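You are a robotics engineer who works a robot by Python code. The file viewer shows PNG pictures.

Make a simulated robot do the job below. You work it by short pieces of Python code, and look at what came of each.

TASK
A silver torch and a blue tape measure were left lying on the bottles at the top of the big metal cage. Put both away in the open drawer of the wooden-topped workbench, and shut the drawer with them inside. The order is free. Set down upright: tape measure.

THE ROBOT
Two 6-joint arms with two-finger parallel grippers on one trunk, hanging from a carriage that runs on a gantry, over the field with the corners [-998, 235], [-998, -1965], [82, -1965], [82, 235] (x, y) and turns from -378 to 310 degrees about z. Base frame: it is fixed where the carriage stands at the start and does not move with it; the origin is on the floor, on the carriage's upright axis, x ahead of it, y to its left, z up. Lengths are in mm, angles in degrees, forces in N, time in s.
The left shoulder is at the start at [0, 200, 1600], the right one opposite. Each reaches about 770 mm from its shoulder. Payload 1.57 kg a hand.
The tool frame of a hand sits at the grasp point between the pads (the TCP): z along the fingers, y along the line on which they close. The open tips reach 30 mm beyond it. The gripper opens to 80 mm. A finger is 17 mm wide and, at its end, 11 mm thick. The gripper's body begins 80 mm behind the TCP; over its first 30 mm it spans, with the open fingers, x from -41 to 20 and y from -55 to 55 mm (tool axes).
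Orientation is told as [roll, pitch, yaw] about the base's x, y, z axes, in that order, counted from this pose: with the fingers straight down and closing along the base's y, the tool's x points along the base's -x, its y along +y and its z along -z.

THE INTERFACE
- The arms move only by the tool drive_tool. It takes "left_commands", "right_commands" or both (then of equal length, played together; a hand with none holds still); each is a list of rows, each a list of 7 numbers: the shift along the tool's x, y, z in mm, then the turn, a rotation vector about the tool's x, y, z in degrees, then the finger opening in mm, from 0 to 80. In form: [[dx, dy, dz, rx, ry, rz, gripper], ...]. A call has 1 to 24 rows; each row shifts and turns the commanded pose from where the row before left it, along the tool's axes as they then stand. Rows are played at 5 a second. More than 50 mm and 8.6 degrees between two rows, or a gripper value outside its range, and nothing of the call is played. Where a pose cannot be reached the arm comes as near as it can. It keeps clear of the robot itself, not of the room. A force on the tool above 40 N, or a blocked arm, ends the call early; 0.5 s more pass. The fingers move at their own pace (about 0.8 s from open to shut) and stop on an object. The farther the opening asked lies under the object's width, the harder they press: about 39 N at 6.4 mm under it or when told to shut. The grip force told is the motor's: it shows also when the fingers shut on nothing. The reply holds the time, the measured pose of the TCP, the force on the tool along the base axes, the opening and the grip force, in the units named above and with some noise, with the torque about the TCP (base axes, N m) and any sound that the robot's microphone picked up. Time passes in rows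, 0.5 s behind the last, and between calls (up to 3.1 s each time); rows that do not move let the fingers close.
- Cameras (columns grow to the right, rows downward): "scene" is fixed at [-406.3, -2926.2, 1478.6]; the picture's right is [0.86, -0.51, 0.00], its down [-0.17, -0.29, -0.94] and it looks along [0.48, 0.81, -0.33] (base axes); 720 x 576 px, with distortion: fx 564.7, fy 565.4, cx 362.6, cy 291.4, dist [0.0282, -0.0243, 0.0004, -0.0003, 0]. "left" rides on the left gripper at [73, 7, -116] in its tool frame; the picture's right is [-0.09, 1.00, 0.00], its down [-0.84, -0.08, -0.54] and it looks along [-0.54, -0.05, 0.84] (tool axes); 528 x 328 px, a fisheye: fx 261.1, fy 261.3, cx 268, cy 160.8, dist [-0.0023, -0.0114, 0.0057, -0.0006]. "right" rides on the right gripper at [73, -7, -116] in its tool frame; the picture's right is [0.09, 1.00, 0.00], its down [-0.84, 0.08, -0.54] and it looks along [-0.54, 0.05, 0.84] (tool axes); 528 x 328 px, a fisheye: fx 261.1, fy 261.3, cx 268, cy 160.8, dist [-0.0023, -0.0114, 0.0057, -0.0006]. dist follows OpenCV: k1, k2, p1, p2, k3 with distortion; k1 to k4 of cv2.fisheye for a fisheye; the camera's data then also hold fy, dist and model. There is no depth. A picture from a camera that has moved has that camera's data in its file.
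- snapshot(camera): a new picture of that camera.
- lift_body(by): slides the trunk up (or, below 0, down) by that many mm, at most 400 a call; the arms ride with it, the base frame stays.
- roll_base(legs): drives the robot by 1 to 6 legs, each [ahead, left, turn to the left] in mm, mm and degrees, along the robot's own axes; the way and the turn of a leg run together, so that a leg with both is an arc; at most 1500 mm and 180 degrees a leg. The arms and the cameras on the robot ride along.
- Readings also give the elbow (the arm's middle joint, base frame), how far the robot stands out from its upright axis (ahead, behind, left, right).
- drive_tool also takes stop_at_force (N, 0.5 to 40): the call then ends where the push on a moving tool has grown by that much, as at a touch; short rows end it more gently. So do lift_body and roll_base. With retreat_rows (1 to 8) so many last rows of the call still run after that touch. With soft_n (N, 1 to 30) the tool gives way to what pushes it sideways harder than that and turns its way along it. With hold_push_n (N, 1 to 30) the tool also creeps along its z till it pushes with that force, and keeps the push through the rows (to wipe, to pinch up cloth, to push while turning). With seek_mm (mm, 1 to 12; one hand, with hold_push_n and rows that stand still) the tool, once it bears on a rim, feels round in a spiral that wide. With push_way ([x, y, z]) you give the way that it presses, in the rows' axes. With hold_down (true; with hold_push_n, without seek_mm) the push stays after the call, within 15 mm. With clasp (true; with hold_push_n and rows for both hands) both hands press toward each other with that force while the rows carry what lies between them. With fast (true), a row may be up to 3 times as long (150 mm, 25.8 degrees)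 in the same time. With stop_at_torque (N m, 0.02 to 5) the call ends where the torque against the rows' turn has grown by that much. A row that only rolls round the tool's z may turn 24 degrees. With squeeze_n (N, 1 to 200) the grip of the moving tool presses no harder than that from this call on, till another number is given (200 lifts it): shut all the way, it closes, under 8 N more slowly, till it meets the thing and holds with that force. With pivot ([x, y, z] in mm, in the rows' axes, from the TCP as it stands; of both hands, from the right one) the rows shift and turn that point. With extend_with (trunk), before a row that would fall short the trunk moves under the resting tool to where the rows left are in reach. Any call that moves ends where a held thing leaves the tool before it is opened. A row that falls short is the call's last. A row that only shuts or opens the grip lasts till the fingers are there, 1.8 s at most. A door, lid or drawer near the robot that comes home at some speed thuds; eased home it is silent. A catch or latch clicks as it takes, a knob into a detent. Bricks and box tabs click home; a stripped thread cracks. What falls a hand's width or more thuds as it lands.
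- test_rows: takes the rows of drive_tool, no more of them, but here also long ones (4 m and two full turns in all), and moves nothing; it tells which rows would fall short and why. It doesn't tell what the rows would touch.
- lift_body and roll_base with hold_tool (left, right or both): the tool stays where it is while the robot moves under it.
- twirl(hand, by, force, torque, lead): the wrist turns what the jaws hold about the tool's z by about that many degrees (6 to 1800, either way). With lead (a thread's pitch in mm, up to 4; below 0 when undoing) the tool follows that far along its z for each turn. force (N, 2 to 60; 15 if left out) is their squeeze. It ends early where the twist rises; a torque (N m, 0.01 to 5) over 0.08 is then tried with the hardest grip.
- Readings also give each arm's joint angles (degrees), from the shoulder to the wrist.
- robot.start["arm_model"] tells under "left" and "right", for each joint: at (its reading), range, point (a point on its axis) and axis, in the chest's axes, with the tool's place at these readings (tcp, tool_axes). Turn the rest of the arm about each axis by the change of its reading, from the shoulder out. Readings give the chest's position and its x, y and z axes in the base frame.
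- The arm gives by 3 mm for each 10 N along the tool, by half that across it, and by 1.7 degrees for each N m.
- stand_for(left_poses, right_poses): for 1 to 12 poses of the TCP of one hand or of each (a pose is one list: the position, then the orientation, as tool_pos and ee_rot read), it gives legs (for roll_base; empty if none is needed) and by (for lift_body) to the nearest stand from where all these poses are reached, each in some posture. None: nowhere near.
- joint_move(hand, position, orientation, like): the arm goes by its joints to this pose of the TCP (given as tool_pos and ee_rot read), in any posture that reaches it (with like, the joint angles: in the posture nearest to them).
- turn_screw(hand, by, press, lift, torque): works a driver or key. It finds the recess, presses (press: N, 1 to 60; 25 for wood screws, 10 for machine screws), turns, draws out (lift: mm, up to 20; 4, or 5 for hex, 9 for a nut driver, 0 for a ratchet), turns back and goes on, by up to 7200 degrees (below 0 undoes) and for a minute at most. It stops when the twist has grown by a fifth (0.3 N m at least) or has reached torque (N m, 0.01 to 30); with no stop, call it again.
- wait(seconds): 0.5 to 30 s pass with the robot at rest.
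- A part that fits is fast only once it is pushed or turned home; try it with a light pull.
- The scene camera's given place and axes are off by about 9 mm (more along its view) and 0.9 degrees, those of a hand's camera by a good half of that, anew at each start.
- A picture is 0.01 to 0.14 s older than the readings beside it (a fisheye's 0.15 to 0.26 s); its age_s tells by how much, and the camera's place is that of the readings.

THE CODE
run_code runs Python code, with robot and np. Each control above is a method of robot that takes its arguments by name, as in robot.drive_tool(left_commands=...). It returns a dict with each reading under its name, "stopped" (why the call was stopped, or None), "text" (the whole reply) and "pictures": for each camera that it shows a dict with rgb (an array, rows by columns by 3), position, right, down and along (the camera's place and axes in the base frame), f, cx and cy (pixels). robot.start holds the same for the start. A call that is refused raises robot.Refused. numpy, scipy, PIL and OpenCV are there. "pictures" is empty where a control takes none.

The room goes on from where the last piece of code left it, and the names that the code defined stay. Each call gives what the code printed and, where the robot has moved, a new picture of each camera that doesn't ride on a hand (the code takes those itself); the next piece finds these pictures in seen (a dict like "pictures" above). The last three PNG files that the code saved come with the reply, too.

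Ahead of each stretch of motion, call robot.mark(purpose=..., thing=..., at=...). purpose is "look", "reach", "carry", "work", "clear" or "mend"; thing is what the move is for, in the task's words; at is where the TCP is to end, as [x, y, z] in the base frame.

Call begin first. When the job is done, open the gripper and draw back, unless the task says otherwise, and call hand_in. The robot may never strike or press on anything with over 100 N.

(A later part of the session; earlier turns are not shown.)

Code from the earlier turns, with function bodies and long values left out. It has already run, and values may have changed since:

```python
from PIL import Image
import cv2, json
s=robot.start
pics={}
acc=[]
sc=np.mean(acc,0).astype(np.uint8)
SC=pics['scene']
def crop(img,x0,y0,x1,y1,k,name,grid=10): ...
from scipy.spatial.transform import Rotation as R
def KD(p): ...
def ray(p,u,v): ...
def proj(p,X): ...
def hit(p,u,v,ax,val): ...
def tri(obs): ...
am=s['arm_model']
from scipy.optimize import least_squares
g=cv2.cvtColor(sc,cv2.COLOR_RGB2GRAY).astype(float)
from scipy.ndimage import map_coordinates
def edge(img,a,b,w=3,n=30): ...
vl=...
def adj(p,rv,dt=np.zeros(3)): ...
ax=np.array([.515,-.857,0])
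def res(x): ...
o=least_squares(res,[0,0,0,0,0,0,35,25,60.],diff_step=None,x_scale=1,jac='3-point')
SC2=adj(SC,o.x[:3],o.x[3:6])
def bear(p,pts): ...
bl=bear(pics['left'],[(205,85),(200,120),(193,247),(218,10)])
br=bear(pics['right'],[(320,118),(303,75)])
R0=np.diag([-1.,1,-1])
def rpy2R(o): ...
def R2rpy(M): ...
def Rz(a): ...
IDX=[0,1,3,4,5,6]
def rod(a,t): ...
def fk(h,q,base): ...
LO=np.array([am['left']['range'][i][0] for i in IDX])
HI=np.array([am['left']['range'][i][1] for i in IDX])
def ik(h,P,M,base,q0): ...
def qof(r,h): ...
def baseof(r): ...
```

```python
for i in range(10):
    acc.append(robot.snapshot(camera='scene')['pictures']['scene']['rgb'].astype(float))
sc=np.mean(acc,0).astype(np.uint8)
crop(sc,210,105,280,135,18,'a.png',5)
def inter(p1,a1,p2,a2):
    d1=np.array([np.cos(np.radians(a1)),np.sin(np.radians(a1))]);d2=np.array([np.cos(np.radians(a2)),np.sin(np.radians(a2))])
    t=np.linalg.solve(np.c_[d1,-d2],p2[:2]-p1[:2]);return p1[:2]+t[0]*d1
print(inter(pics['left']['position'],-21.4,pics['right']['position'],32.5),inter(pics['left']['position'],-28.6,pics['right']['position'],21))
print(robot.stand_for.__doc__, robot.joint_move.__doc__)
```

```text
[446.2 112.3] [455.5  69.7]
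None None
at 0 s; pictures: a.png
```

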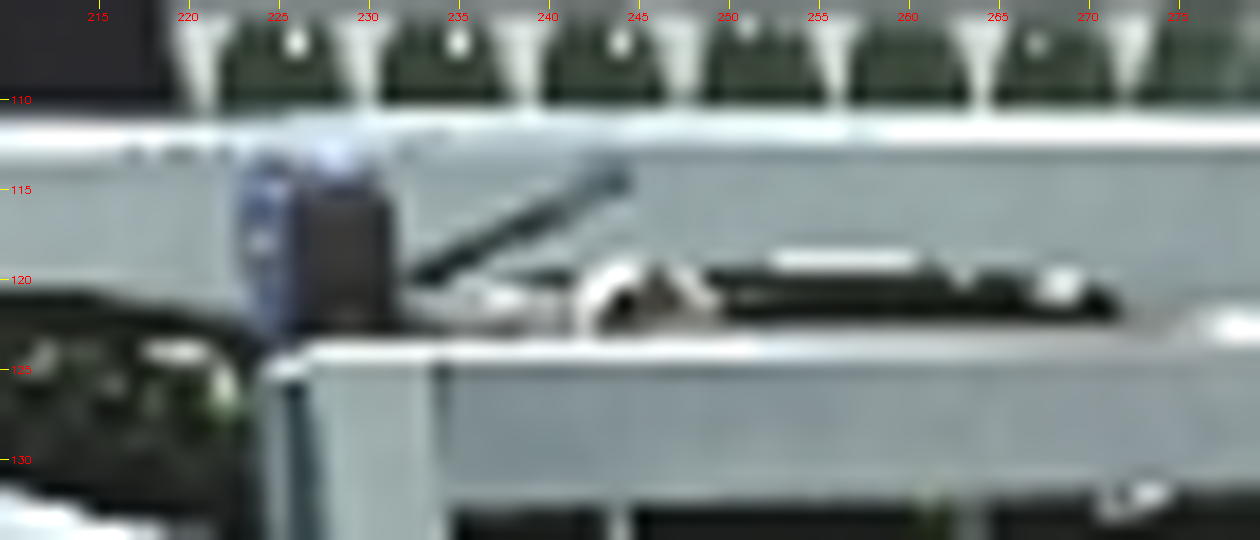

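```python
def frame(z,xhint):
    z=np.array(z,float);z/=np.linalg.norm(z);x=np.array(xhint,float);x=x-z*(x@z);x/=np.linalg.norm(x);return np.c_[x,np.cross(z,x),z]
def iks(h,P,M,base,sg=(1,-1)):
    best=None
    for s5 in sg:
        for q7 in (0,90,-90):
            q,e=ik(h,np.array(P,float),M,base,[0,60,50,140*s5,85,q7])
            if best is None or e<best[1]-1e-3: best=(q,e)
            if e<.01: return best
    return best
t=lambda a:np.tan(np.radians(a))
for cz in (1600,1635):
  for fw,sd in((0,20),(15,22),(35,25)):
    for d in (440,480,520,560,620):
        out=[]
        for z in (1335,1400,1470):
            q,e=iks('left',[d,130,z],frame([t(fw),-t(sd),-1],[1,0,0]),[0,0,0,cz]);out.append(f'{q.round(0)} {e:.0f}')
        print(cz,fw,sd,d,out)
```

```text
1600 0 20 440 ['[   1.   51.   67. -154.  115.   10.] 53', '[   1.   79.   26. -158.  115.    5.] 72', '[   0.   98.    2. -160.  111.    3.] 66']
1600 0 20 480 ['[   1.   57.   59. -157.  115.    9.] 19', '[   1.   74.   38. -157.  115.    7.] 38', '[   1.   91.   19. -158.  115.    7.] 40']
1600 0 20 520 ['[   1.   64.   45. -159.  109.    6.] 0', '[   1.   72.   44. -158.  115.    9.] 3', '[   1.   86.   29. -158.  115.    9.] 8']
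1600 0 20 560 ['[   1.   78.   14. -160.   90.    0.] 15', '[   1.   85.   14. -160.   97.    2.] 13', '[   1.   92.   14. -159.  103.    5.] 17']
1600 0 20 620 ['[   0.   78.   14. -160.   83.    0.] 58', '[   1.   85.   14. -160.   89.    2.] 56', '[   1.   91.   14. -160.   95.    5.] 59']
1600 15 22 440 ['[   2.   34.  102. -153.  115.   17.] 28', '[   4.   39.  103. -148.  115.   21.] 62', '[   6.   47.  101. -141.  115.   25.] 94']
1600 15 22 480 ['[   2.   43.   89. -155.  115.   15.] 5', '[   2.   50.   87. -152.  115.   17.] 38', '[   3.   63.   73. -149.  115.   18.] 67']
1600 15 22 520 ['[   2.   50.   75. -157.  109.   12.] 0', '[   2.   58.   74. -155.  115.   15.] 7', '[   2.   71.   60. -154.  115.   15.] 30']
1600 15 22 560 ['[   1.   59.   55. -158.   99.    8.] 0', '[   1.   66.   57. -157.  107.   11.] 0', '[   1.   75.   54. -156.  112.   13.] 0']
1600 15 22 620 ['[   1.   77.   14. -158.   74.   -0.] 20', '[   1.   84.   14. -158.   81.    2.] 17', '[   1.   91.   14. -159.   87.    5.] 20']
1600 35 25 440 ['[   2.   24.  120. -157.  108.   20.] 0', '[   2.   32.  123. -154.  115.   25.] 15', '[   4.   38.  123. -148.  115.   29.] 49']
1600 35 25 480 ['[   2.   30.  109. -158.  103.   18.] 0', '[   2.   39.  112. -156.  114.   23.] 0', '[   3.   46.  111. -152.  115.   26.] 29']
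1600 35 25 520 ['[   2.   36.   97. -158.   97.   16.] 0', '[   2.   43.  100. -157.  108.   20.] 0', '[   2.   53.   99. -155.  115.   24.] 5']
1600 35 25 560 ['[   1.   42.   83. -158.   91.   13.] 0', '[   1.   49.   86. -158.  100.   17.] 0', '[   1.   59.   86. -157.  108.   20.] 0']
1600 35 25 620 ['[   1.   55.   56. -158.   77.    8.] 0', '[   1.   61.   60. -158.   86.   12.] 0', '[   1.   69.   60. -158.   94.   14.] 0']
1635 0 20 440 ['[   1.   44.   75. -156.  115.   10.] 33', '[   1.   65.   45. -156.  115.    7.] 66', '[   1.   94.    2. -160.  108.    2.] 70']
1635 0 20 480 ['[   1.   51.   65. -158.  115.    9.] 2', '[   1.   64.   50. -157.  115.    8.] 30', '[   1.   83.   27. -158.  115.    7.] 41']
1635 0 20 520 ['[   1.   62.   41. -159.  103.    4.] 0', '[   1.   67.   47. -158.  113.    8.] 0', '[   1.   79.   36. -158.  115.    9.] 8']
1635 0 20 560 ['[   1.   75.   14. -160.   86.   -1.] 18', '[   1.   81.   14. -160.   93.    1.] 13', '[   1.   89.   14. -160.  100.    4.] 14']
1635 0 20 620 ['[   0.   75.   14. -161.   79.   -1.] 61', '[   1.   81.   14. -160.   86.    1.] 56', '[   1.   88.   14. -160.   92.    4.] 57']
1635 15 22 440 ['[   2.   32.  100. -155.  115.   15.] 8', '[   3.   36.  103. -151.  115.   19.] 44', '[   5.   43.  102. -145.  115.   23.] 79']
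1635 15 22 480 ['[   2.   39.   88. -157.  111.   13.] 0', '[   2.   46.   89. -154.  115.   16.] 21', '[   3.   55.   83. -150.  115.   18.] 54']
1635 15 22 520 ['[   2.   47.   72. -158.  104.   10.] 0', '[   2.   53.   76. -156.  113.   14.] 0', '[   2.   64.   69. -154.  115.   15.] 20']
1635 15 22 560 ['[   1.   57.   51. -158.   93.    5.] 0', '[   1.   62.   56. -158.  103.    9.] 0', '[   1.   70.   56. -157.  110.   12.] 0']
1635 15 22 620 ['[   1.   73.   14. -158.   70.   -2.] 24', '[   1.   80.   14. -158.   78.    1.] 18', '[   1.   87.   14. -159.   84.    3.] 18']
1635 35 25 440 ['[   2.   20.  117. -158.  101.   17.] 0', '[   2.   28.  122. -156.  114.   23.] 0', '[   3.   35.  123. -151.  115.   27.] 33']
1635 35 25 480 ['[   2.   26.  106. -158.   97.   15.] 0', '[   2.   34.  111. -157.  108.   20.] 0', '[   2.   42.  112. -154.  115.   25.] 14']
1635 35 25 520 ['[   2.   32.   94. -158.   91.   13.] 0', '[   2.   39.   99. -158.  102.   18.] 0', '[   2.   48.  100. -156.  112.   22.] 0']
1635 35 25 560 ['[   1.   39.   80. -158.   85.   11.] 0', '[   1.   45.   85. -158.   95.   15.] 0', '[   1.   54.   87. -158.  105.   19.] 0']
1635 35 25 620 ['[   1.   54.   51. -157.   71.    5.] 0', '[   1.   57.   58. -158.   82.   10.] 0', '[   1.   65.   60. -158.   90.   13.] 0']
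at 0 s; pictures: none, as the robot has not moved
```

```python
for h,sg in(('left',1),('right',-1)):
    q1,e=iks(h,[560,130*sg,1470],frame([t(35),-t(25)*sg,-1],[1,0,0]),[0,0,0,1600]);q0=qof(s,h)
    print(h,q1,e);print(np.array([fk(h,q0+(q1-q0)*a,[0,0,0,1600])[0] for a in np.linspace(0,1,11)]).T)
def show(r):
    for k in ('stopped','t','left_tool_pos','left_ee_rot','left_ft_force','left_grip_width','left_gripper_force','left_joint angles','right_tool_pos','right_ee_rot','right_ft_force','right_grip_width','right_gripper_force','right_joint angles','robot x, y, heading','chest position'):
        print(k,r.get(k))
    ex=[k for k in r if k not in s and k not in('text','pictures')]
    for k in ex: print('  +',k,r[k])
robot.mark(purpose='reach',thing='torch and tape measure on the bottles',at=[250,365,1470])
r=robot.roll_base(legs=[[-310,230,0]]);show(r)
```

```text
left [   1.4   58.5   86.  -157.   108.5   20.4] 3.3324847892753867e-13
[[ 320.5  433.5  515.1  560.1  573.9  569.5  561.2  558.6  562.8  566.8  560. ]
 [ 199.6  231.   231.4  201.1  149.1   90.8   43.6   21.6   31.8   71.6  130. ]
 [1000.  1089.2 1204.8 1321.1 1414.9 1472.3 1492.7 1486.7 1471.2 1462.4 1470. ]]
right [   1.4   58.5   85.9 -157.1  108.5   20.4] 1.0687647905430186e-13
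[[ 336.9  479.   587.2  645.5  655.7  634.6  605.   584.5  577.4  574.6  560. ]
 [   2.8    9.5   19.3   33.5   52.    70.8   80.7   70.    29.8  -40.6 -130. ]
 [1001.1 1063.8 1171.5 1297.3 1410.5 1487.8 1521.  1517.8 1496.6 1476.7 1470. ]]
stopped None
t 2.5
left_tool_pos [19.5, 433.4, 1000.7]
left_ee_rot [0.0, -28.7, -0.2]
left_ft_force [-0.1, 0.3, 0.1]
left_grip_width 80.2
left_gripper_force 0.0
left_joint angles [0.0, -7.0, 0.0, 80.8, 0.0, -45.2, 0.0]
right_tool_pos [32.3, 235.1, 999.7]
right_ee_rot [0.0, 0.0, -0.2]
right_ft_force [-0.1, 0.7, -0.1]
right_grip_width 79.9
right_gripper_force 0.1
right_joint angles [-31.0, 39.5, 0.0, 15.5, 0.0, -55.0, 31.0]
robot x, y, heading [-304.5, 233.8, -0.1]
chest position [-303.9, 235.3, 1600.1]
at 2 s; pictures: scene
```

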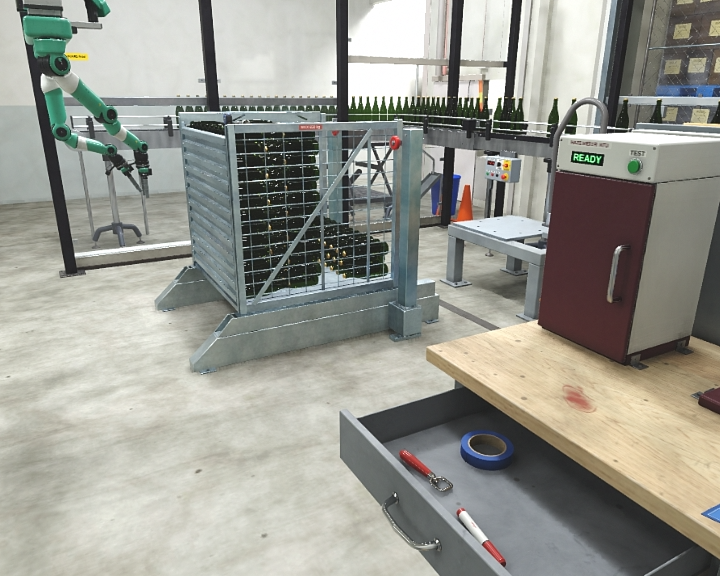

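```python
b=baseof(r)
def like(q): return [float(v) for v in (q[0],q[1],0,q[2],q[3],q[4],q[5])]
for h,sg,yy in(('right',-1,-150),('left',1,150)):
    P=np.array([b[0]+565,b[1]+yy,1470]);M=frame([t(35),-t(25)*sg,-1],[1,0,0])
    q1,e=iks(h,P,M,b)
    robot.mark(purpose='reach',thing='torch and tape measure on the bottles',at=P.tolist())
    r=robot.joint_move(hand=h,position=P.tolist(),orientation=R2rpy(M).tolist(),like=like(q1))
    print(h,q1,r['stopped'])
    if r['stopped']: break
show(r)
def snap(c,name=None,k=2,n=1):
    ps=[robot.snapshot(camera=c)['pictures'][c] for i in range(n)]
    p=dict(ps[-1]);p['rgb']=np.mean([x['rgb'] for x in ps],0).astype(np.uint8)
    for key in('position','right','down','along'):p[key]=np.mean([x[key] for x in ps],0)
    if name:
        im=Image.fromarray(p['rgb']);im.resize((im.width*k,im.height*k),Image.LANCZOS).save(name)
    return p
L1=snap('left','a.png',n=3);R1=snap('right','b.png',n=3);S1=snap('scene',n=4);r1=r
crop(S1['rgb'],100,30,290,160,6,'c.png')
```

```text
right [   3.8   59.4   83.6 -155.6  107.7   18.4] None
left [   4.1   59.3   83.9 -155.6  107.9   18.4] None
stopped None
t 10.2
left_tool_pos [261.0, 386.2, 1470.1]
left_ee_rot [29.2, 28.9, -164.8]
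left_ft_force [0.9, 0.4, -0.3]
left_grip_width 80.2
left_gripper_force 0.1
left_joint angles [4.4, 59.2, 0.0, 84.3, -155.3, 108.2, 18.7]
right_tool_pos [261.0, 86.5, 1469.8]
right_ee_rot [-28.9, 29.0, 164.9]
right_ft_force [-0.2, -0.5, -0.6]
right_grip_width 79.9
right_gripper_force 0.1
right_joint angles [3.6, 59.4, 0.0, 83.7, -155.8, 107.7, 18.5]
robot x, y, heading [-304.8, 234.1, -0.1]
chest position [-304.3, 235.6, 1600.1]
at 10 s; pictures: scene, a.png, b.png, c.png
```

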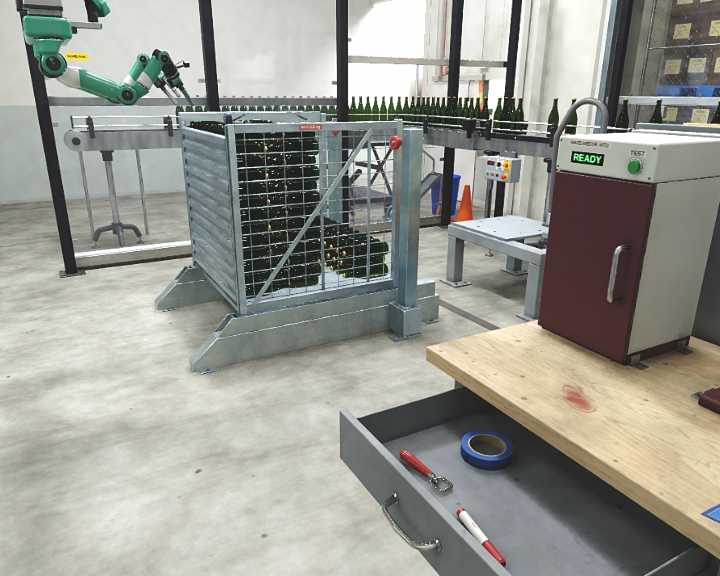

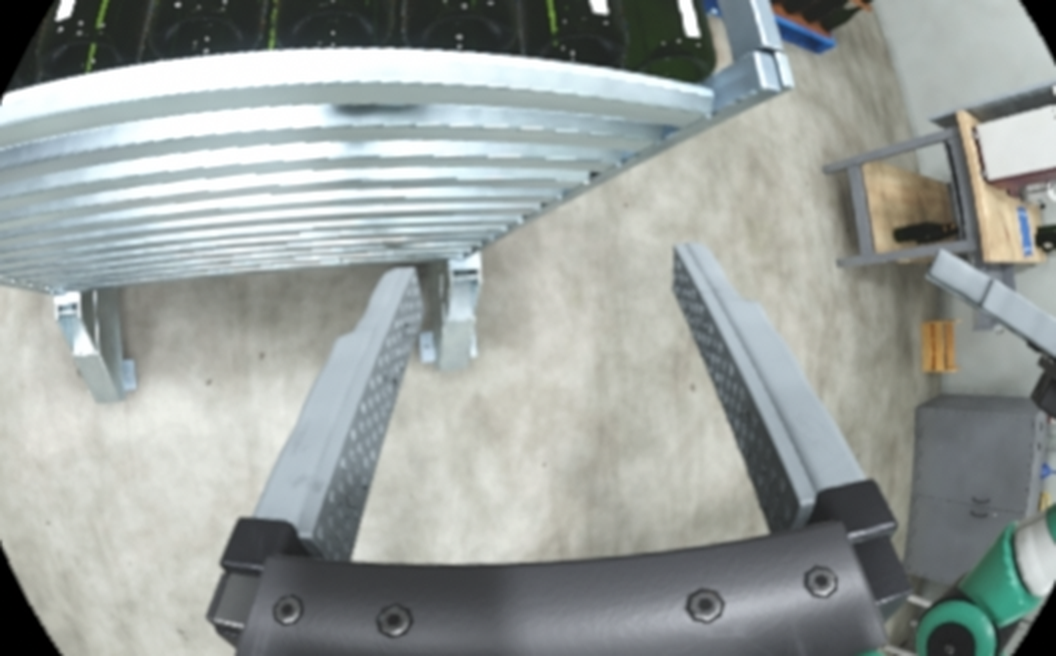

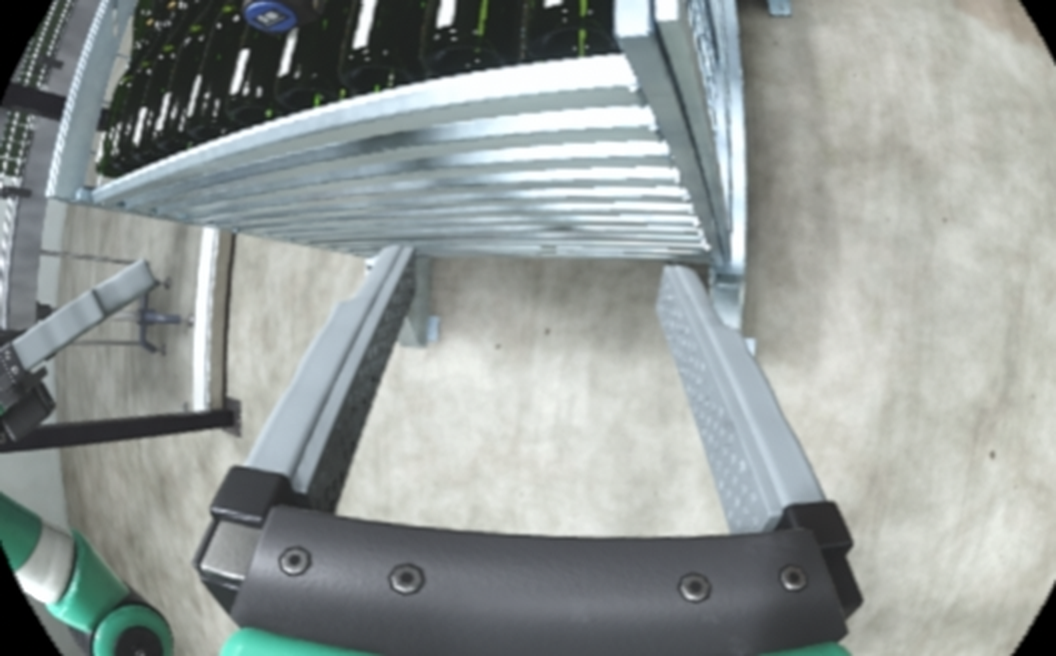

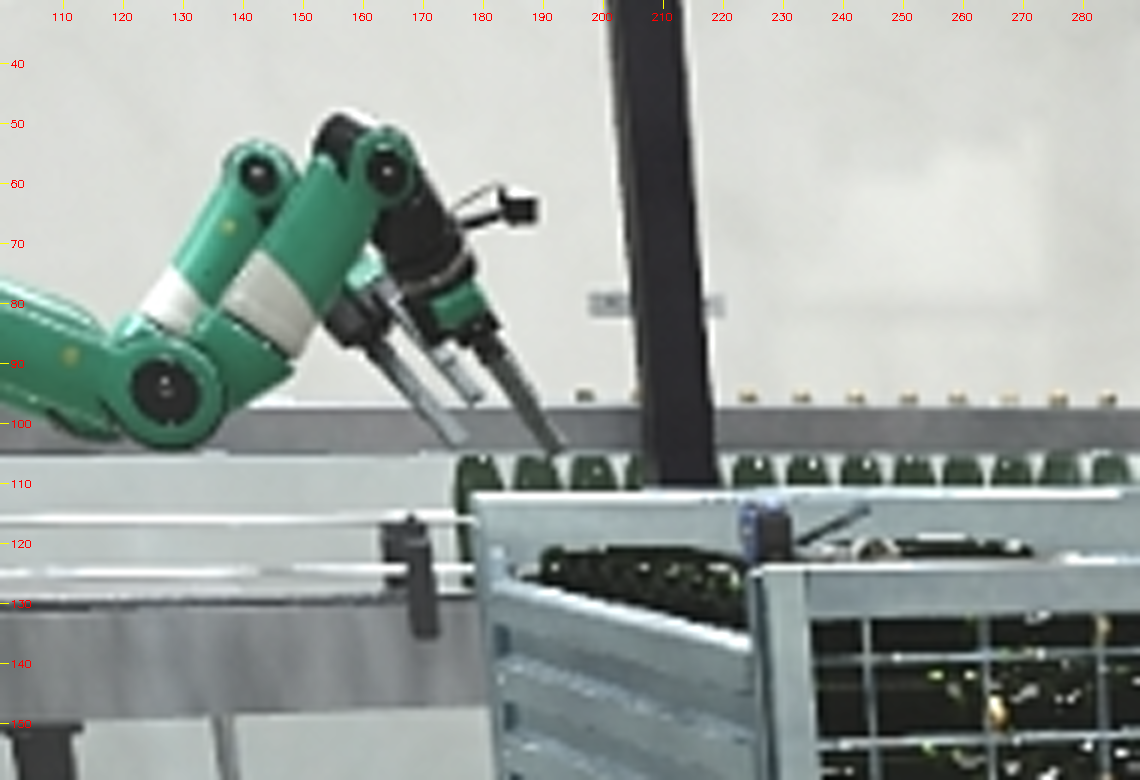

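```python
print('tape face',tri([(SC2,224,118),(R1,135,8)]))
print('post top',tri([(SC2,225,125),(R1,317,18),(L1,384,35)]),tri([(R1,317,18),(L1,384,35)]))
print('wall top end',tri([(R1,316,35),(L1,355,49)]))
print(r['left_elbow'],r['right_elbow'])
```

```text
tape face (array([ 528.2,  425.5, 1346.5]), [4.6, 4.6])
post top (array([ 444.5,   98.9, 1326.6]), [1.8, 9.9, 10.6]) (array([ 446.8,   97.8, 1323.9]), [10.1, 10.1])
wall top end (array([ 447.6,  111.5, 1262.5]), [3.0, 3.0])
[-25.5, 454.3, 1471.4] [-27.0, 16.6, 1477.0]
at 10 s; pictures: none, as the robot has not moved
```

```python
robot.mark(purpose='reach',thing='torch and tape measure on the bottles',at=[560,386,1470])
r=robot.roll_base(legs=[[300,0,0]]);show(r);r2=r
L2=snap('left','a.png',n=4);R2=snap('right','b.png',n=4);S2=snap('scene',n=4)
```

```text
stopped None
t 12.3
left_tool_pos [563.6, 383.5, 1470.0]
left_ee_rot [29.1, 28.9, -165.0]
left_ft_force [-0.3, 0.2, -0.7]
left_grip_width 80.2
left_gripper_force 0.1
left_joint angles [4.4, 59.2, 0.0, 84.2, -155.3, 108.1, 18.6]
right_tool_pos [563.5, 82.7, 1469.8]
right_ee_rot [-28.9, 29.0, 164.8]
right_ft_force [-0.2, -0.1, 0.3]
right_grip_width 79.9
right_gripper_force 0.0
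right_joint angles [3.6, 59.3, 0.0, 83.9, -155.8, 107.8, 18.5]
robot x, y, heading [-1.8, 236.3, -0.4]
chest position [-1.4, 233.7, 1600.3]
at 12 s; pictures: scene, a.png, b.png
```

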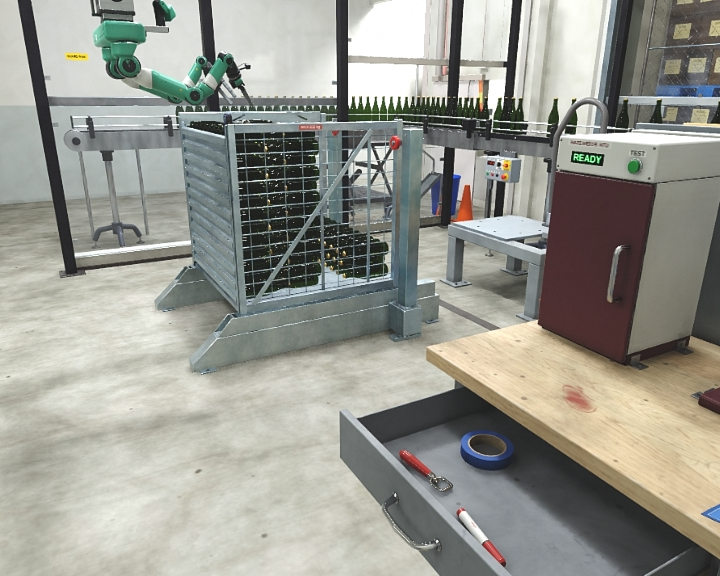

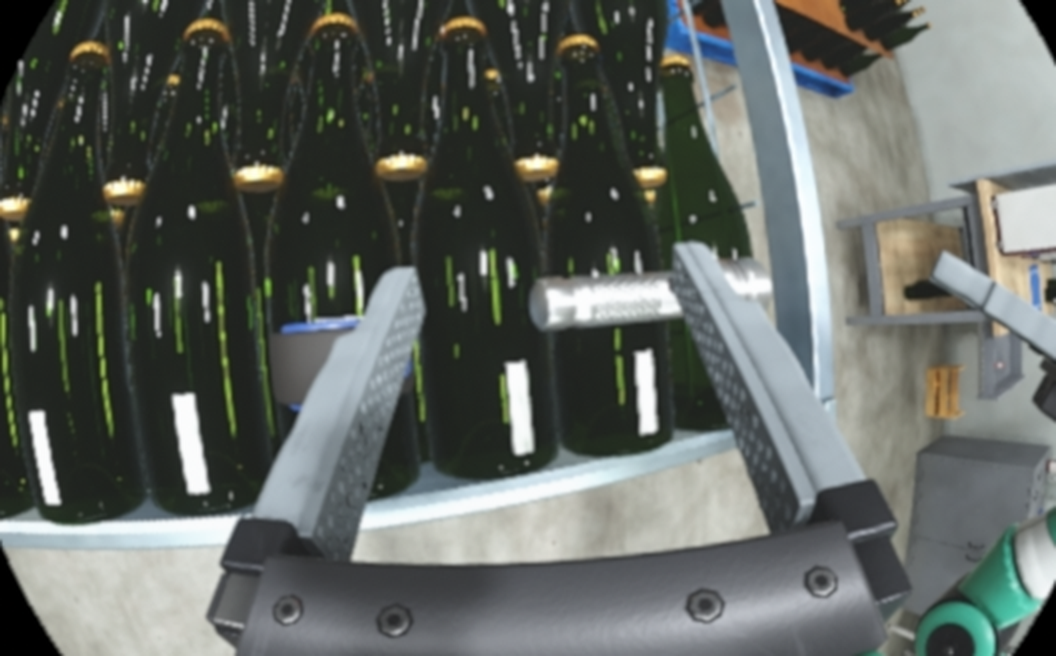

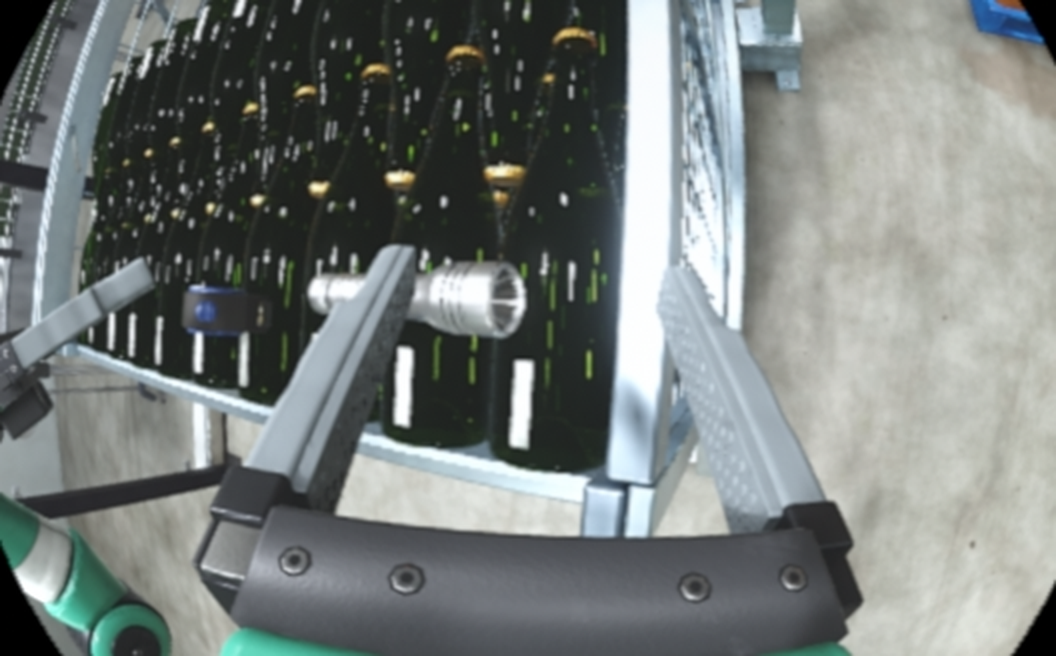

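```python
def gam(a,g=.6): return (255*(a/255.)**g).astype(np.uint8)
crop(gam(R2['rgb']),80,110,280,190,7,'a.png')
crop(gam(L2['rgb']),120,110,400,220,5,'b.png')
def ortho(p,z,x0,x1,y0,y1,k,name=None,g=.7,grid=20):
    xs=np.arange(x1,x0,-1/k);ys=np.arange(y1,y0,-1/k)
    Y,X=np.meshgrid(ys,xs);uv=proj(p,np.c_[X.ravel(),Y.ravel(),np.full(X.size,z)]).reshape(*X.shape,2).astype(np.float32)
    im=np.ascontiguousarray(gam(cv2.remap(p['rgb'],uv[...,0],uv[...,1],cv2.INTER_CUBIC),g))
    for x in range(int(np.ceil(x0/grid)*grid),int(x1),grid):
        v=int((x1-x)*k);cv2.putText(im,str(x),(2,v+4),0,.38,(255,0,0),1)
        for y in range(int(np.ceil(y0/grid)*grid),int(y1),grid):
            u=int((y1-y)*k);cv2.drawMarker(im,(u,v),(255,60,60),0,5,1)
    for y in range(int(np.ceil(y0/grid)*grid),int(y1),grid): cv2.putText(im,str(y),(int((y1-y)*k)-14,10),0,.38,(255,0,0),1)
    if name: Image.fromarray(im).save(name)
    return im
Image.fromarray(np.vstack([ortho(L2,1325,490,660,100,500,3),ortho(R2,1325,490,660,100,500,3)])).save('c.png')
def caps(p):
    a=p['rgb'].astype(int);m=((a[...,0]>120)&(a[...,0]-a[...,2]>50)&(a[...,0]>a[...,1]+8)).astype(np.uint8)
    m=cv2.morphologyEx(m,cv2.MORPH_CLOSE,np.ones((3,3)))
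    n,l,st,c=cv2.connectedComponentsWithStats(m);return [(c[i].round(1).tolist(),int(st[i,4]),hit(p,*c[i],2,1270).round(0).tolist()) for i in range(1,n) if st[i,4]>12]
for p in (L2,R2):
    for c in caps(p):print(c)
    print()
```

```text
([413.5, 8.2], 352, [923.0, -137.0, 1270.0])
([166.4, 9.6], 85, [781.0, 437.0, 1270.0])
([102.6, 12.5], 80, [782.0, 530.0, 1270.0])
([231.5, 11.4], 82, [783.0, 341.0, 1270.0])
([353.9, 13.7], 49, [829.0, 99.0, 1270.0])
([288.6, 20.0], 72, [781.0, 248.0, 1270.0])
([44.0, 23.8], 70, [778.0, 625.0, 1270.0])
([337.2, 29.8], 56, [781.0, 151.0, 1270.0])
([245.5, 36.5], 20, [741.0, 322.0, 1270.0])
([86.5, 39.5], 20, [740.0, 548.0, 1270.0])
([200.4, 82.1], 115, [669.0, 388.0, 1270.0])
([268.5, 83.9], 123, [668.0, 292.0, 1270.0])
([129.9, 87.5], 106, [666.0, 480.0, 1270.0])
([324.9, 90.3], 111, [663.0, 197.0, 1270.0])
([62.2, 94.7], 89, [665.0, 576.0, 1270.0])
([494.6, 114.5], 138, [665.0, -642.0, 1270.0])
([271.5, 97.0], 19, [649.0, 289.0, 1270.0])
([6.9, 104.0], 80, [664.0, 672.0, 1270.0])
([58.2, 107.4], 16, [649.0, 581.0, 1270.0])
([448.1, 125.9], 163, [610.0, -192.0, 1270.0])
([470.7, 196.0], 391, [410.0, -326.0, 1270.0])

([504.6, 0.9], 23, [830.0, -199.0, 1270.0])
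([285.0, 16.2], 57, [780.0, 155.0, 1270.0])
([230.9, 25.0], 47, [779.0, 248.0, 1270.0])
([187.5, 34.0], 40, [780.0, 341.0, 1270.0])
([274.2, 38.6], 14, [742.0, 170.0, 1270.0])
([152.5, 45.0], 30, [777.0, 435.0, 1270.0])
([125.2, 53.7], 13, [777.0, 531.0, 1270.0])
([256.1, 85.7], 45, [668.0, 192.0, 1270.0])
([244.7, 86.8], 22, [667.0, 210.0, 1270.0])
([202.8, 88.9], 31, [669.0, 287.0, 1270.0])
([160.0, 94.1], 28, [668.0, 387.0, 1270.0])
([249.8, 98.4], 22, [649.0, 200.0, 1270.0])
at 12 s; pictures: a.png, b.png, c.png
```

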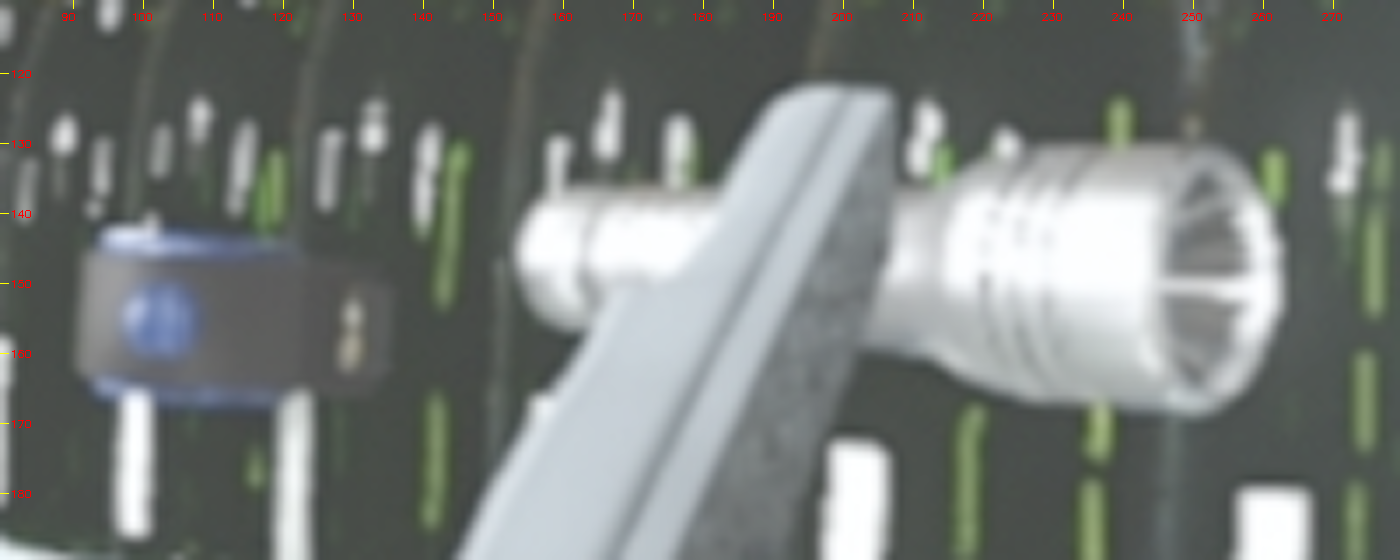

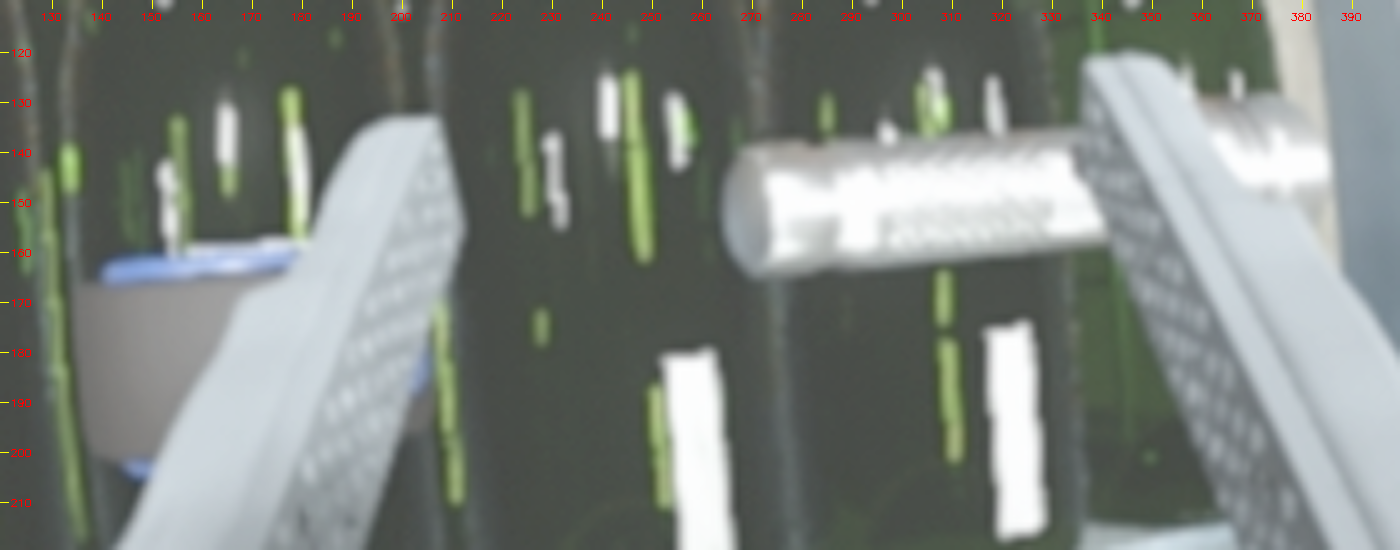

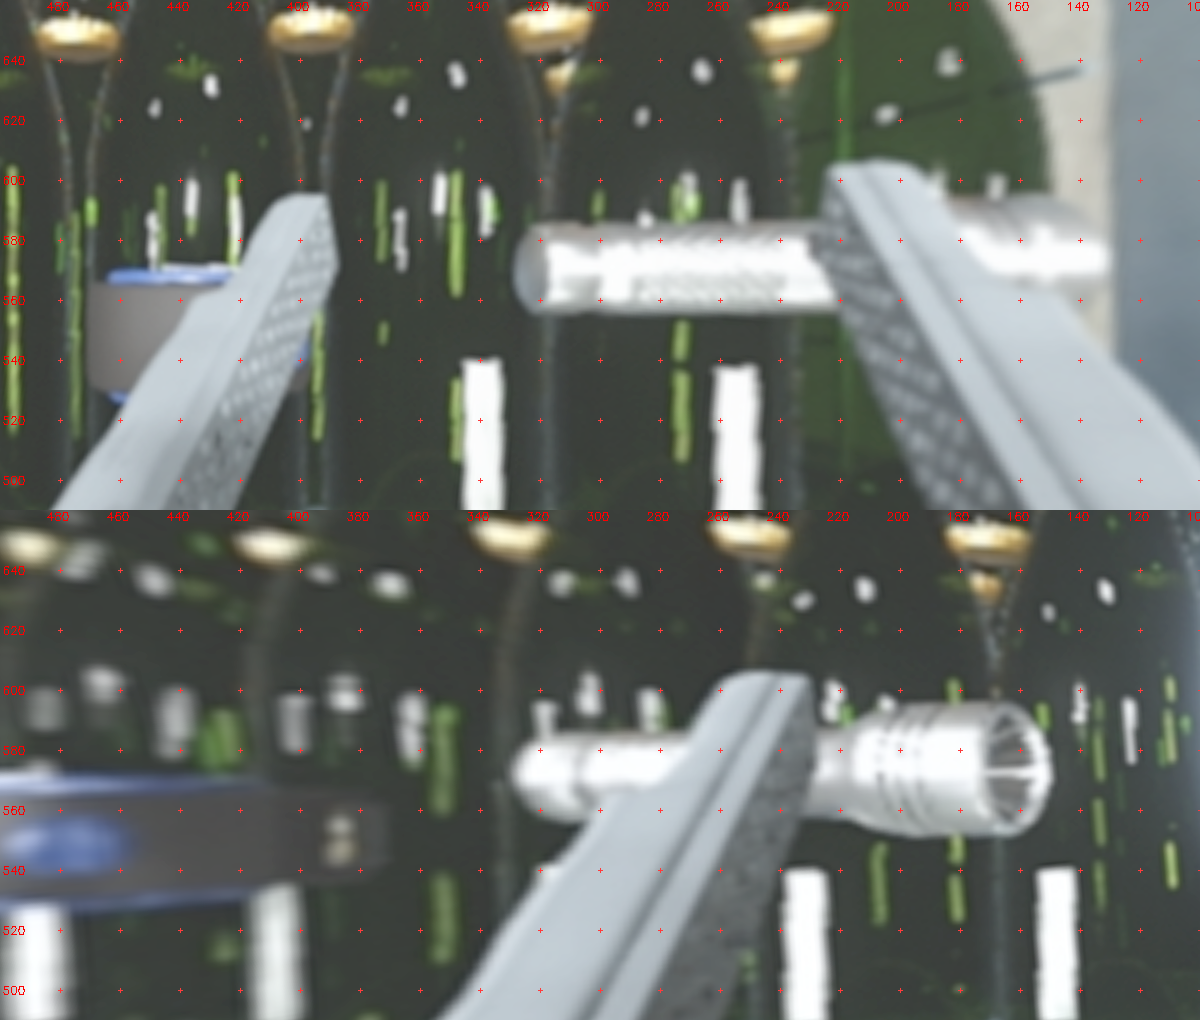

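```python
def pose(r,h): return np.array(r[h+'_tool_pos'],float),rpy2R(r[h+'_ee_rot'])
for h,p in(('left',L2),('right',R2)):
    P,M=pose(r2,h);print(h,p['position'],proj(p,[P+M@v for v in([5,-40,30],[5,40,30],[5,-51,30],[5,51,30],[-8.5,-40,30],[-8.5,40,30])]).tolist())
for a,b_ in(((166.4,9.6),(152.5,45)),((231.5,11.4),(187.5,34)),((288.6,20),(230.9,25)),((337.2,29.8),(286,17)),((200.4,82.1),(159.5,94)),((268.5,83.9),(200.5,89.5)),((324.9,88.5),(252,87))):
    print(tri([(L2,*a),(R2,*b_)]))
ML=frame([0,-t(20),-1],[0,-1,0]);MR=frame([0,t(20),-1],[0,1,0])
GL=np.array([549.5,429,1352]);GR=np.array([572,252,1342.])
for base in([55,235,8,1600],[60,235,8,1600],[50,235,6,1600],[55,235,7,1635]):
    print(base)
    for h,G,M in(('left',GL,ML),('right',GR,MR)):
        out=[]
        for P in (G-M[:,2]*80,G-M[:,2]*40,G,G+[0,0,60]):
            q,e=ik(h,P,M,base,[0,65,45,-160,105,-80]);out.append(f'{q.round(0)} {e:.0f}')
        print(h,out)
```

```text
left [ 562.7  436.4 1597.4] [[205.6637434388289, 130.60758321298658], [331.90061135210345, 120.0058656441927], [189.6344841536929, 132.36797871846332], [348.6672624993425, 119.03276982165863], [209.8467277853935, 148.80260499171334], [331.42110057440135, 138.97065915739302]]
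right [ 563.    30.8 1597.3] [[205.32105720540133, 121.55694087145294], [331.7713297384605, 132.52524054242448], [188.50136977525898, 120.51528207912739], [347.79678857462017, 134.31159541119564], [205.74405710280706, 140.5280041489505], [327.49777825029634, 150.69864807572978]]
(array([ 779.2,  436.7, 1270. ]), [1.9, 1.9])
(array([ 781.5,  341.6, 1270.2]), [1.3, 1.3])
(array([ 779.4,  248.4, 1270.5]), [0.7, 0.7])
(array([ 778.3,  152.9, 1271.8]), [0.9, 0.9])
(array([ 668.6,  388.1, 1270.1]), [0.5, 0.5])
(array([ 668.3,  292. , 1269.3]), [0.1, 0.1])
(array([ 665.7,  197.4, 1271.6]), [0.1, 0.1])
[55, 235, 8, 1600]
left ['[   3.   80.   33. -158.  115.  -92.] 2', '[   1.   73.   39. -158.  114.  -91.] 0', '[  -0.   68.   40. -159.  110.  -91.] 0', '[  -0.   76.   37. -158.  115.  -89.] 3']
right ['[  -5.   72.   48. -158.  115.  -67.] 14', '[  -6.   64.   58. -159.  115.  -66.] 0', '[  -8.   61.   54. -160.  109.  -67.] 0', '[  -8.   68.   54. -159.  115.  -64.] 1']
[60, 235, 8, 1600]
left ['[   3.   80.   32. -158.  115.  -92.] 6', '[   2.   72.   41. -158.  115.  -91.] 3', '[   0.   67.   45. -158.  113.  -90.] 0', '[   0.   77.   36. -158.  115.  -89.] 7']
right ['[  -5.   72.   48. -158.  115.  -67.] 18', '[  -6.   63.   58. -158.  115.  -65.] 4', '[  -8.   60.   57. -160.  110.  -66.] 0', '[  -8.   68.   54. -158.  115.  -64.] 6']
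[50, 235, 6, 1600]
left ['[   5.   80.   32. -158.  115.  -92.] 3', '[   3.   72.   41. -158.  115.  -90.] 0', '[   2.   68.   42. -159.  111.  -90.] 0', '[   2.   76.   37. -158.  115.  -89.] 4']
right ['[  -7.   72.   49. -158.  115.  -67.] 3', '[  -8.   67.   50. -159.  111.  -67.] 0', '[  -9.   65.   46. -160.  104.  -68.] 0', '[  -9.   71.   47. -159.  111.  -66.] 0']
[55, 235, 7, 1635]
left ['[   4.   73.   40. -158.  115.  -92.] 1', '[   2.   68.   42. -159.  112.  -92.] 0', '[   1.   65.   40. -159.  107.  -92.] 0', '[   1.   69.   44. -158.  115.  -89.] 0']
right ['[  -6.   65.   57. -158.  115.  -67.] 1', '[  -7.   61.   54. -159.  109.  -68.] 0', '[  -9.   60.   49. -160.  102.  -69.] 0', '[  -9.   64.   53. -159.  111.  -66.] 0']
at 12 s; pictures: none, as the robot has not moved
```

```python
robot.mark(purpose='reach',thing='tape measure (left hand) and torch (right hand)',at=GL.tolist())
r=robot.roll_base(legs=[[46,-2.5,6.9]])
def state(n=5):
    rs=[robot.snapshot(camera='left') for i in range(n)]
    o={}
    for k in ('chest position','robot x, y, heading','left_tool_pos','right_tool_pos','left_joint angles','right_joint angles','left_ft_force','right_ft_force','left_torque','right_torque','left_grip_width','right_grip_width'):
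        o[k]=np.mean([x[k] for x in rs],0)
    for h in('left','right'):
        o[h+'_ee_rot']=R.from_euler('xyz',[x[h+'_ee_rot'] for x in rs],degrees=True).mean().as_euler('xyz',degrees=True)
    return o
print(r['stopped'],robot.snapshot(camera='left').keys())
try: st=state()
except Exception as e: print('no readings',e); st=r
b=baseof(st);print(b)
def rows_from(P0,M0,poses,grips):
    out=[]
    for (P,M),g_ in zip(poses,grips):
        out.append([float(v) for v in np.r_[M0.T@(P-P0),np.degrees(R.from_matrix(M0.T@M).as_rotvec()),g_]]);P0,M0=P,M
    return out
def ease(n,k=2):
    w=np.array([min(1,(i+1)/(k+1),(n-i)/(k+1)) for i in range(n)]);return np.cumsum(w)/w.sum()
def lin(P0,M0,P1,M1,al):
    rv=R.from_matrix(M0.T@M1).as_rotvec();return [(P0+(P1-P0)*a,M0@R.from_rotvec(rv*a).as_matrix()) for a in al]
def mx(rows): a=np.array(rows);return np.linalg.norm(a[:,:3],axis=1).max().round(1),np.linalg.norm(a[:,3:6],axis=1).max().round(1)
cm={}
for h,G,M,op,back in(('left',GL,ML,66,80),('right',GR,MR,60,70)):
    P0,M0=pose(st,h);q0=qof(st,h);P1=G-M[:,2]*back
    q1,e=ik(h,P1,M,b,[0,65,45,-160,105,-80]);print(h,P0,q1,e,ik(h,G,M,b,q1),ik(h,G+[0,0,60],M,b,q1))
    al=ease(16)
    ps=[fk(h,q0+(q1-q0)*a,b)[:2] for a in al];ps[-1]=(P1,M)
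    print(np.array([p for p,m in ps]).T, min((p+m@[0,sy*45,30])[2] for p,m in ps for sy in(1,-1)))
    cm[h+'_commands']=rows_from(P0,M0,ps,80+(op-80)*al);print(mx(cm[h+'_commands']))
print(robot.test_rows(**cm)['text'])
```

```text
None dict_keys(['stopped', 'text', 'taken', 'pictures'])
no readings 'chest position'
[45.0, 234.0, 6.5, 1600.2]
left [ 587.6  450.5 1468.8] [   4.4   81.6   28.5 -158.7  112.6  -93. ] 3.4961809851673207e-13 (array([   1.5,   70.7,   35.1, -159.2,  107.5,  -91.9]), np.float64(2.736794119295945e-13)) (array([   1.5,   76.8,   35.9, -158.2,  114. ,  -89.2]), np.float64(8.253513771125944e-13))
[[ 588.6  589.9  591.2  591.8  591.5  590.6  588.8  586.4  583.2  579.3  574.7  569.4  563.4  556.8  552.   549.5]
 [ 450.5  451.4  452.7  453.7  454.7  455.4  456.1  456.6  457.   457.2  457.3  457.2  457.1  456.8  456.5  456.4]
 [1469.  1465.8 1461.2 1456.8 1452.6 1448.7 1445.  1441.6 1438.6 1435.8 1433.4 1431.3 1429.5 1428.2 1427.5 1427.2]] 1398.9846310392954
(np.float64(6.8), np.float64(7.5))
right [ 623.   152.2 1470. ] [  -6.4   70.7   49.2 -158.7  113.6  -67.4] 1.3440275646120434e-11 (array([  -9. ,   66. ,   43.2, -160.2,  102.9,  -69. ]), np.float64(1.709901836504966e-12)) (array([  -9. ,   71.9,   44.8, -159.5,  109.9,  -66.3]), np.float64(2.3105781897687415e-13))
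[[ 622.5  621.8  620.3  618.5  616.2  613.5  610.4  606.9  603.   598.7  594.1  589.1  583.7  578.   574.   572. ]
 [ 153.8  157.8  163.8  169.7  175.6  181.4  187.1  192.7  198.2  203.6  208.8  213.8  218.8  223.5  226.6  228.1]
 [1468.5 1464.9 1459.6 1454.4 1449.3 1444.4 1439.6 1435.  1430.5 1426.3 1422.2 1418.3 1414.6 1411.1 1408.8 1407.8]] 1379.5877048314364
(np.float64(8.2), np.float64(6.5))
every row is in reach
at 14 s; pictures: scene
```

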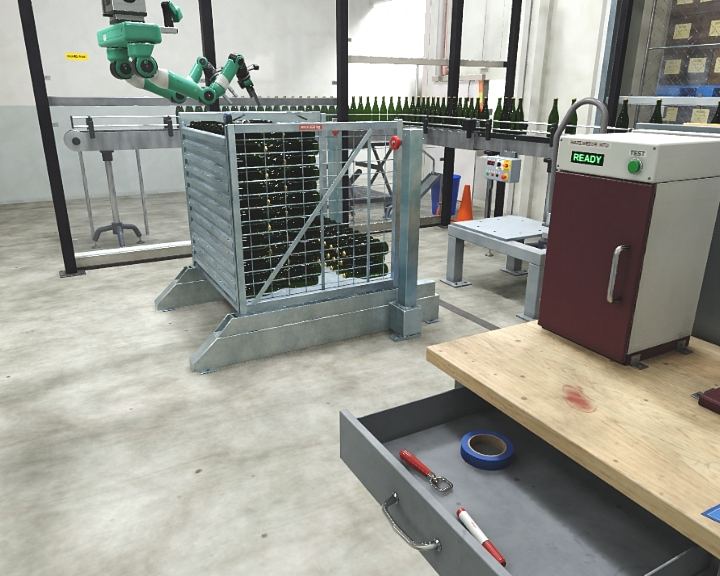

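```python
r3=r
L3=snap('left','a.png',n=4);R3=snap('right','b.png',n=4)
def side(p,x,y0,y1,z0,z1,k,g=.6,grid=20):
    zs=np.arange(z1,z0,-1/k);ys=np.arange(y1,y0,-1/k)
    Y,Z=np.meshgrid(ys,zs);uv=proj(p,np.c_[np.full(Z.size,x),Y.ravel(),Z.ravel()]).reshape(*Z.shape,2).astype(np.float32)
    return gam(cv2.remap(p['rgb'],uv[...,0],uv[...,1],cv2.INTER_CUBIC),g)
Image.fromarray(np.vstack([np.hstack([ortho(p,1375,500,600,350,490,4) for p in pp]) for pp in((L2,R2),(L3,R3))])).save('c.png')
print(hit(SC2,228,112.7,1,429))
```

```text
[ 558.8  429.  1377.5]
at 14 s; pictures: a.png, b.png, c.png
```

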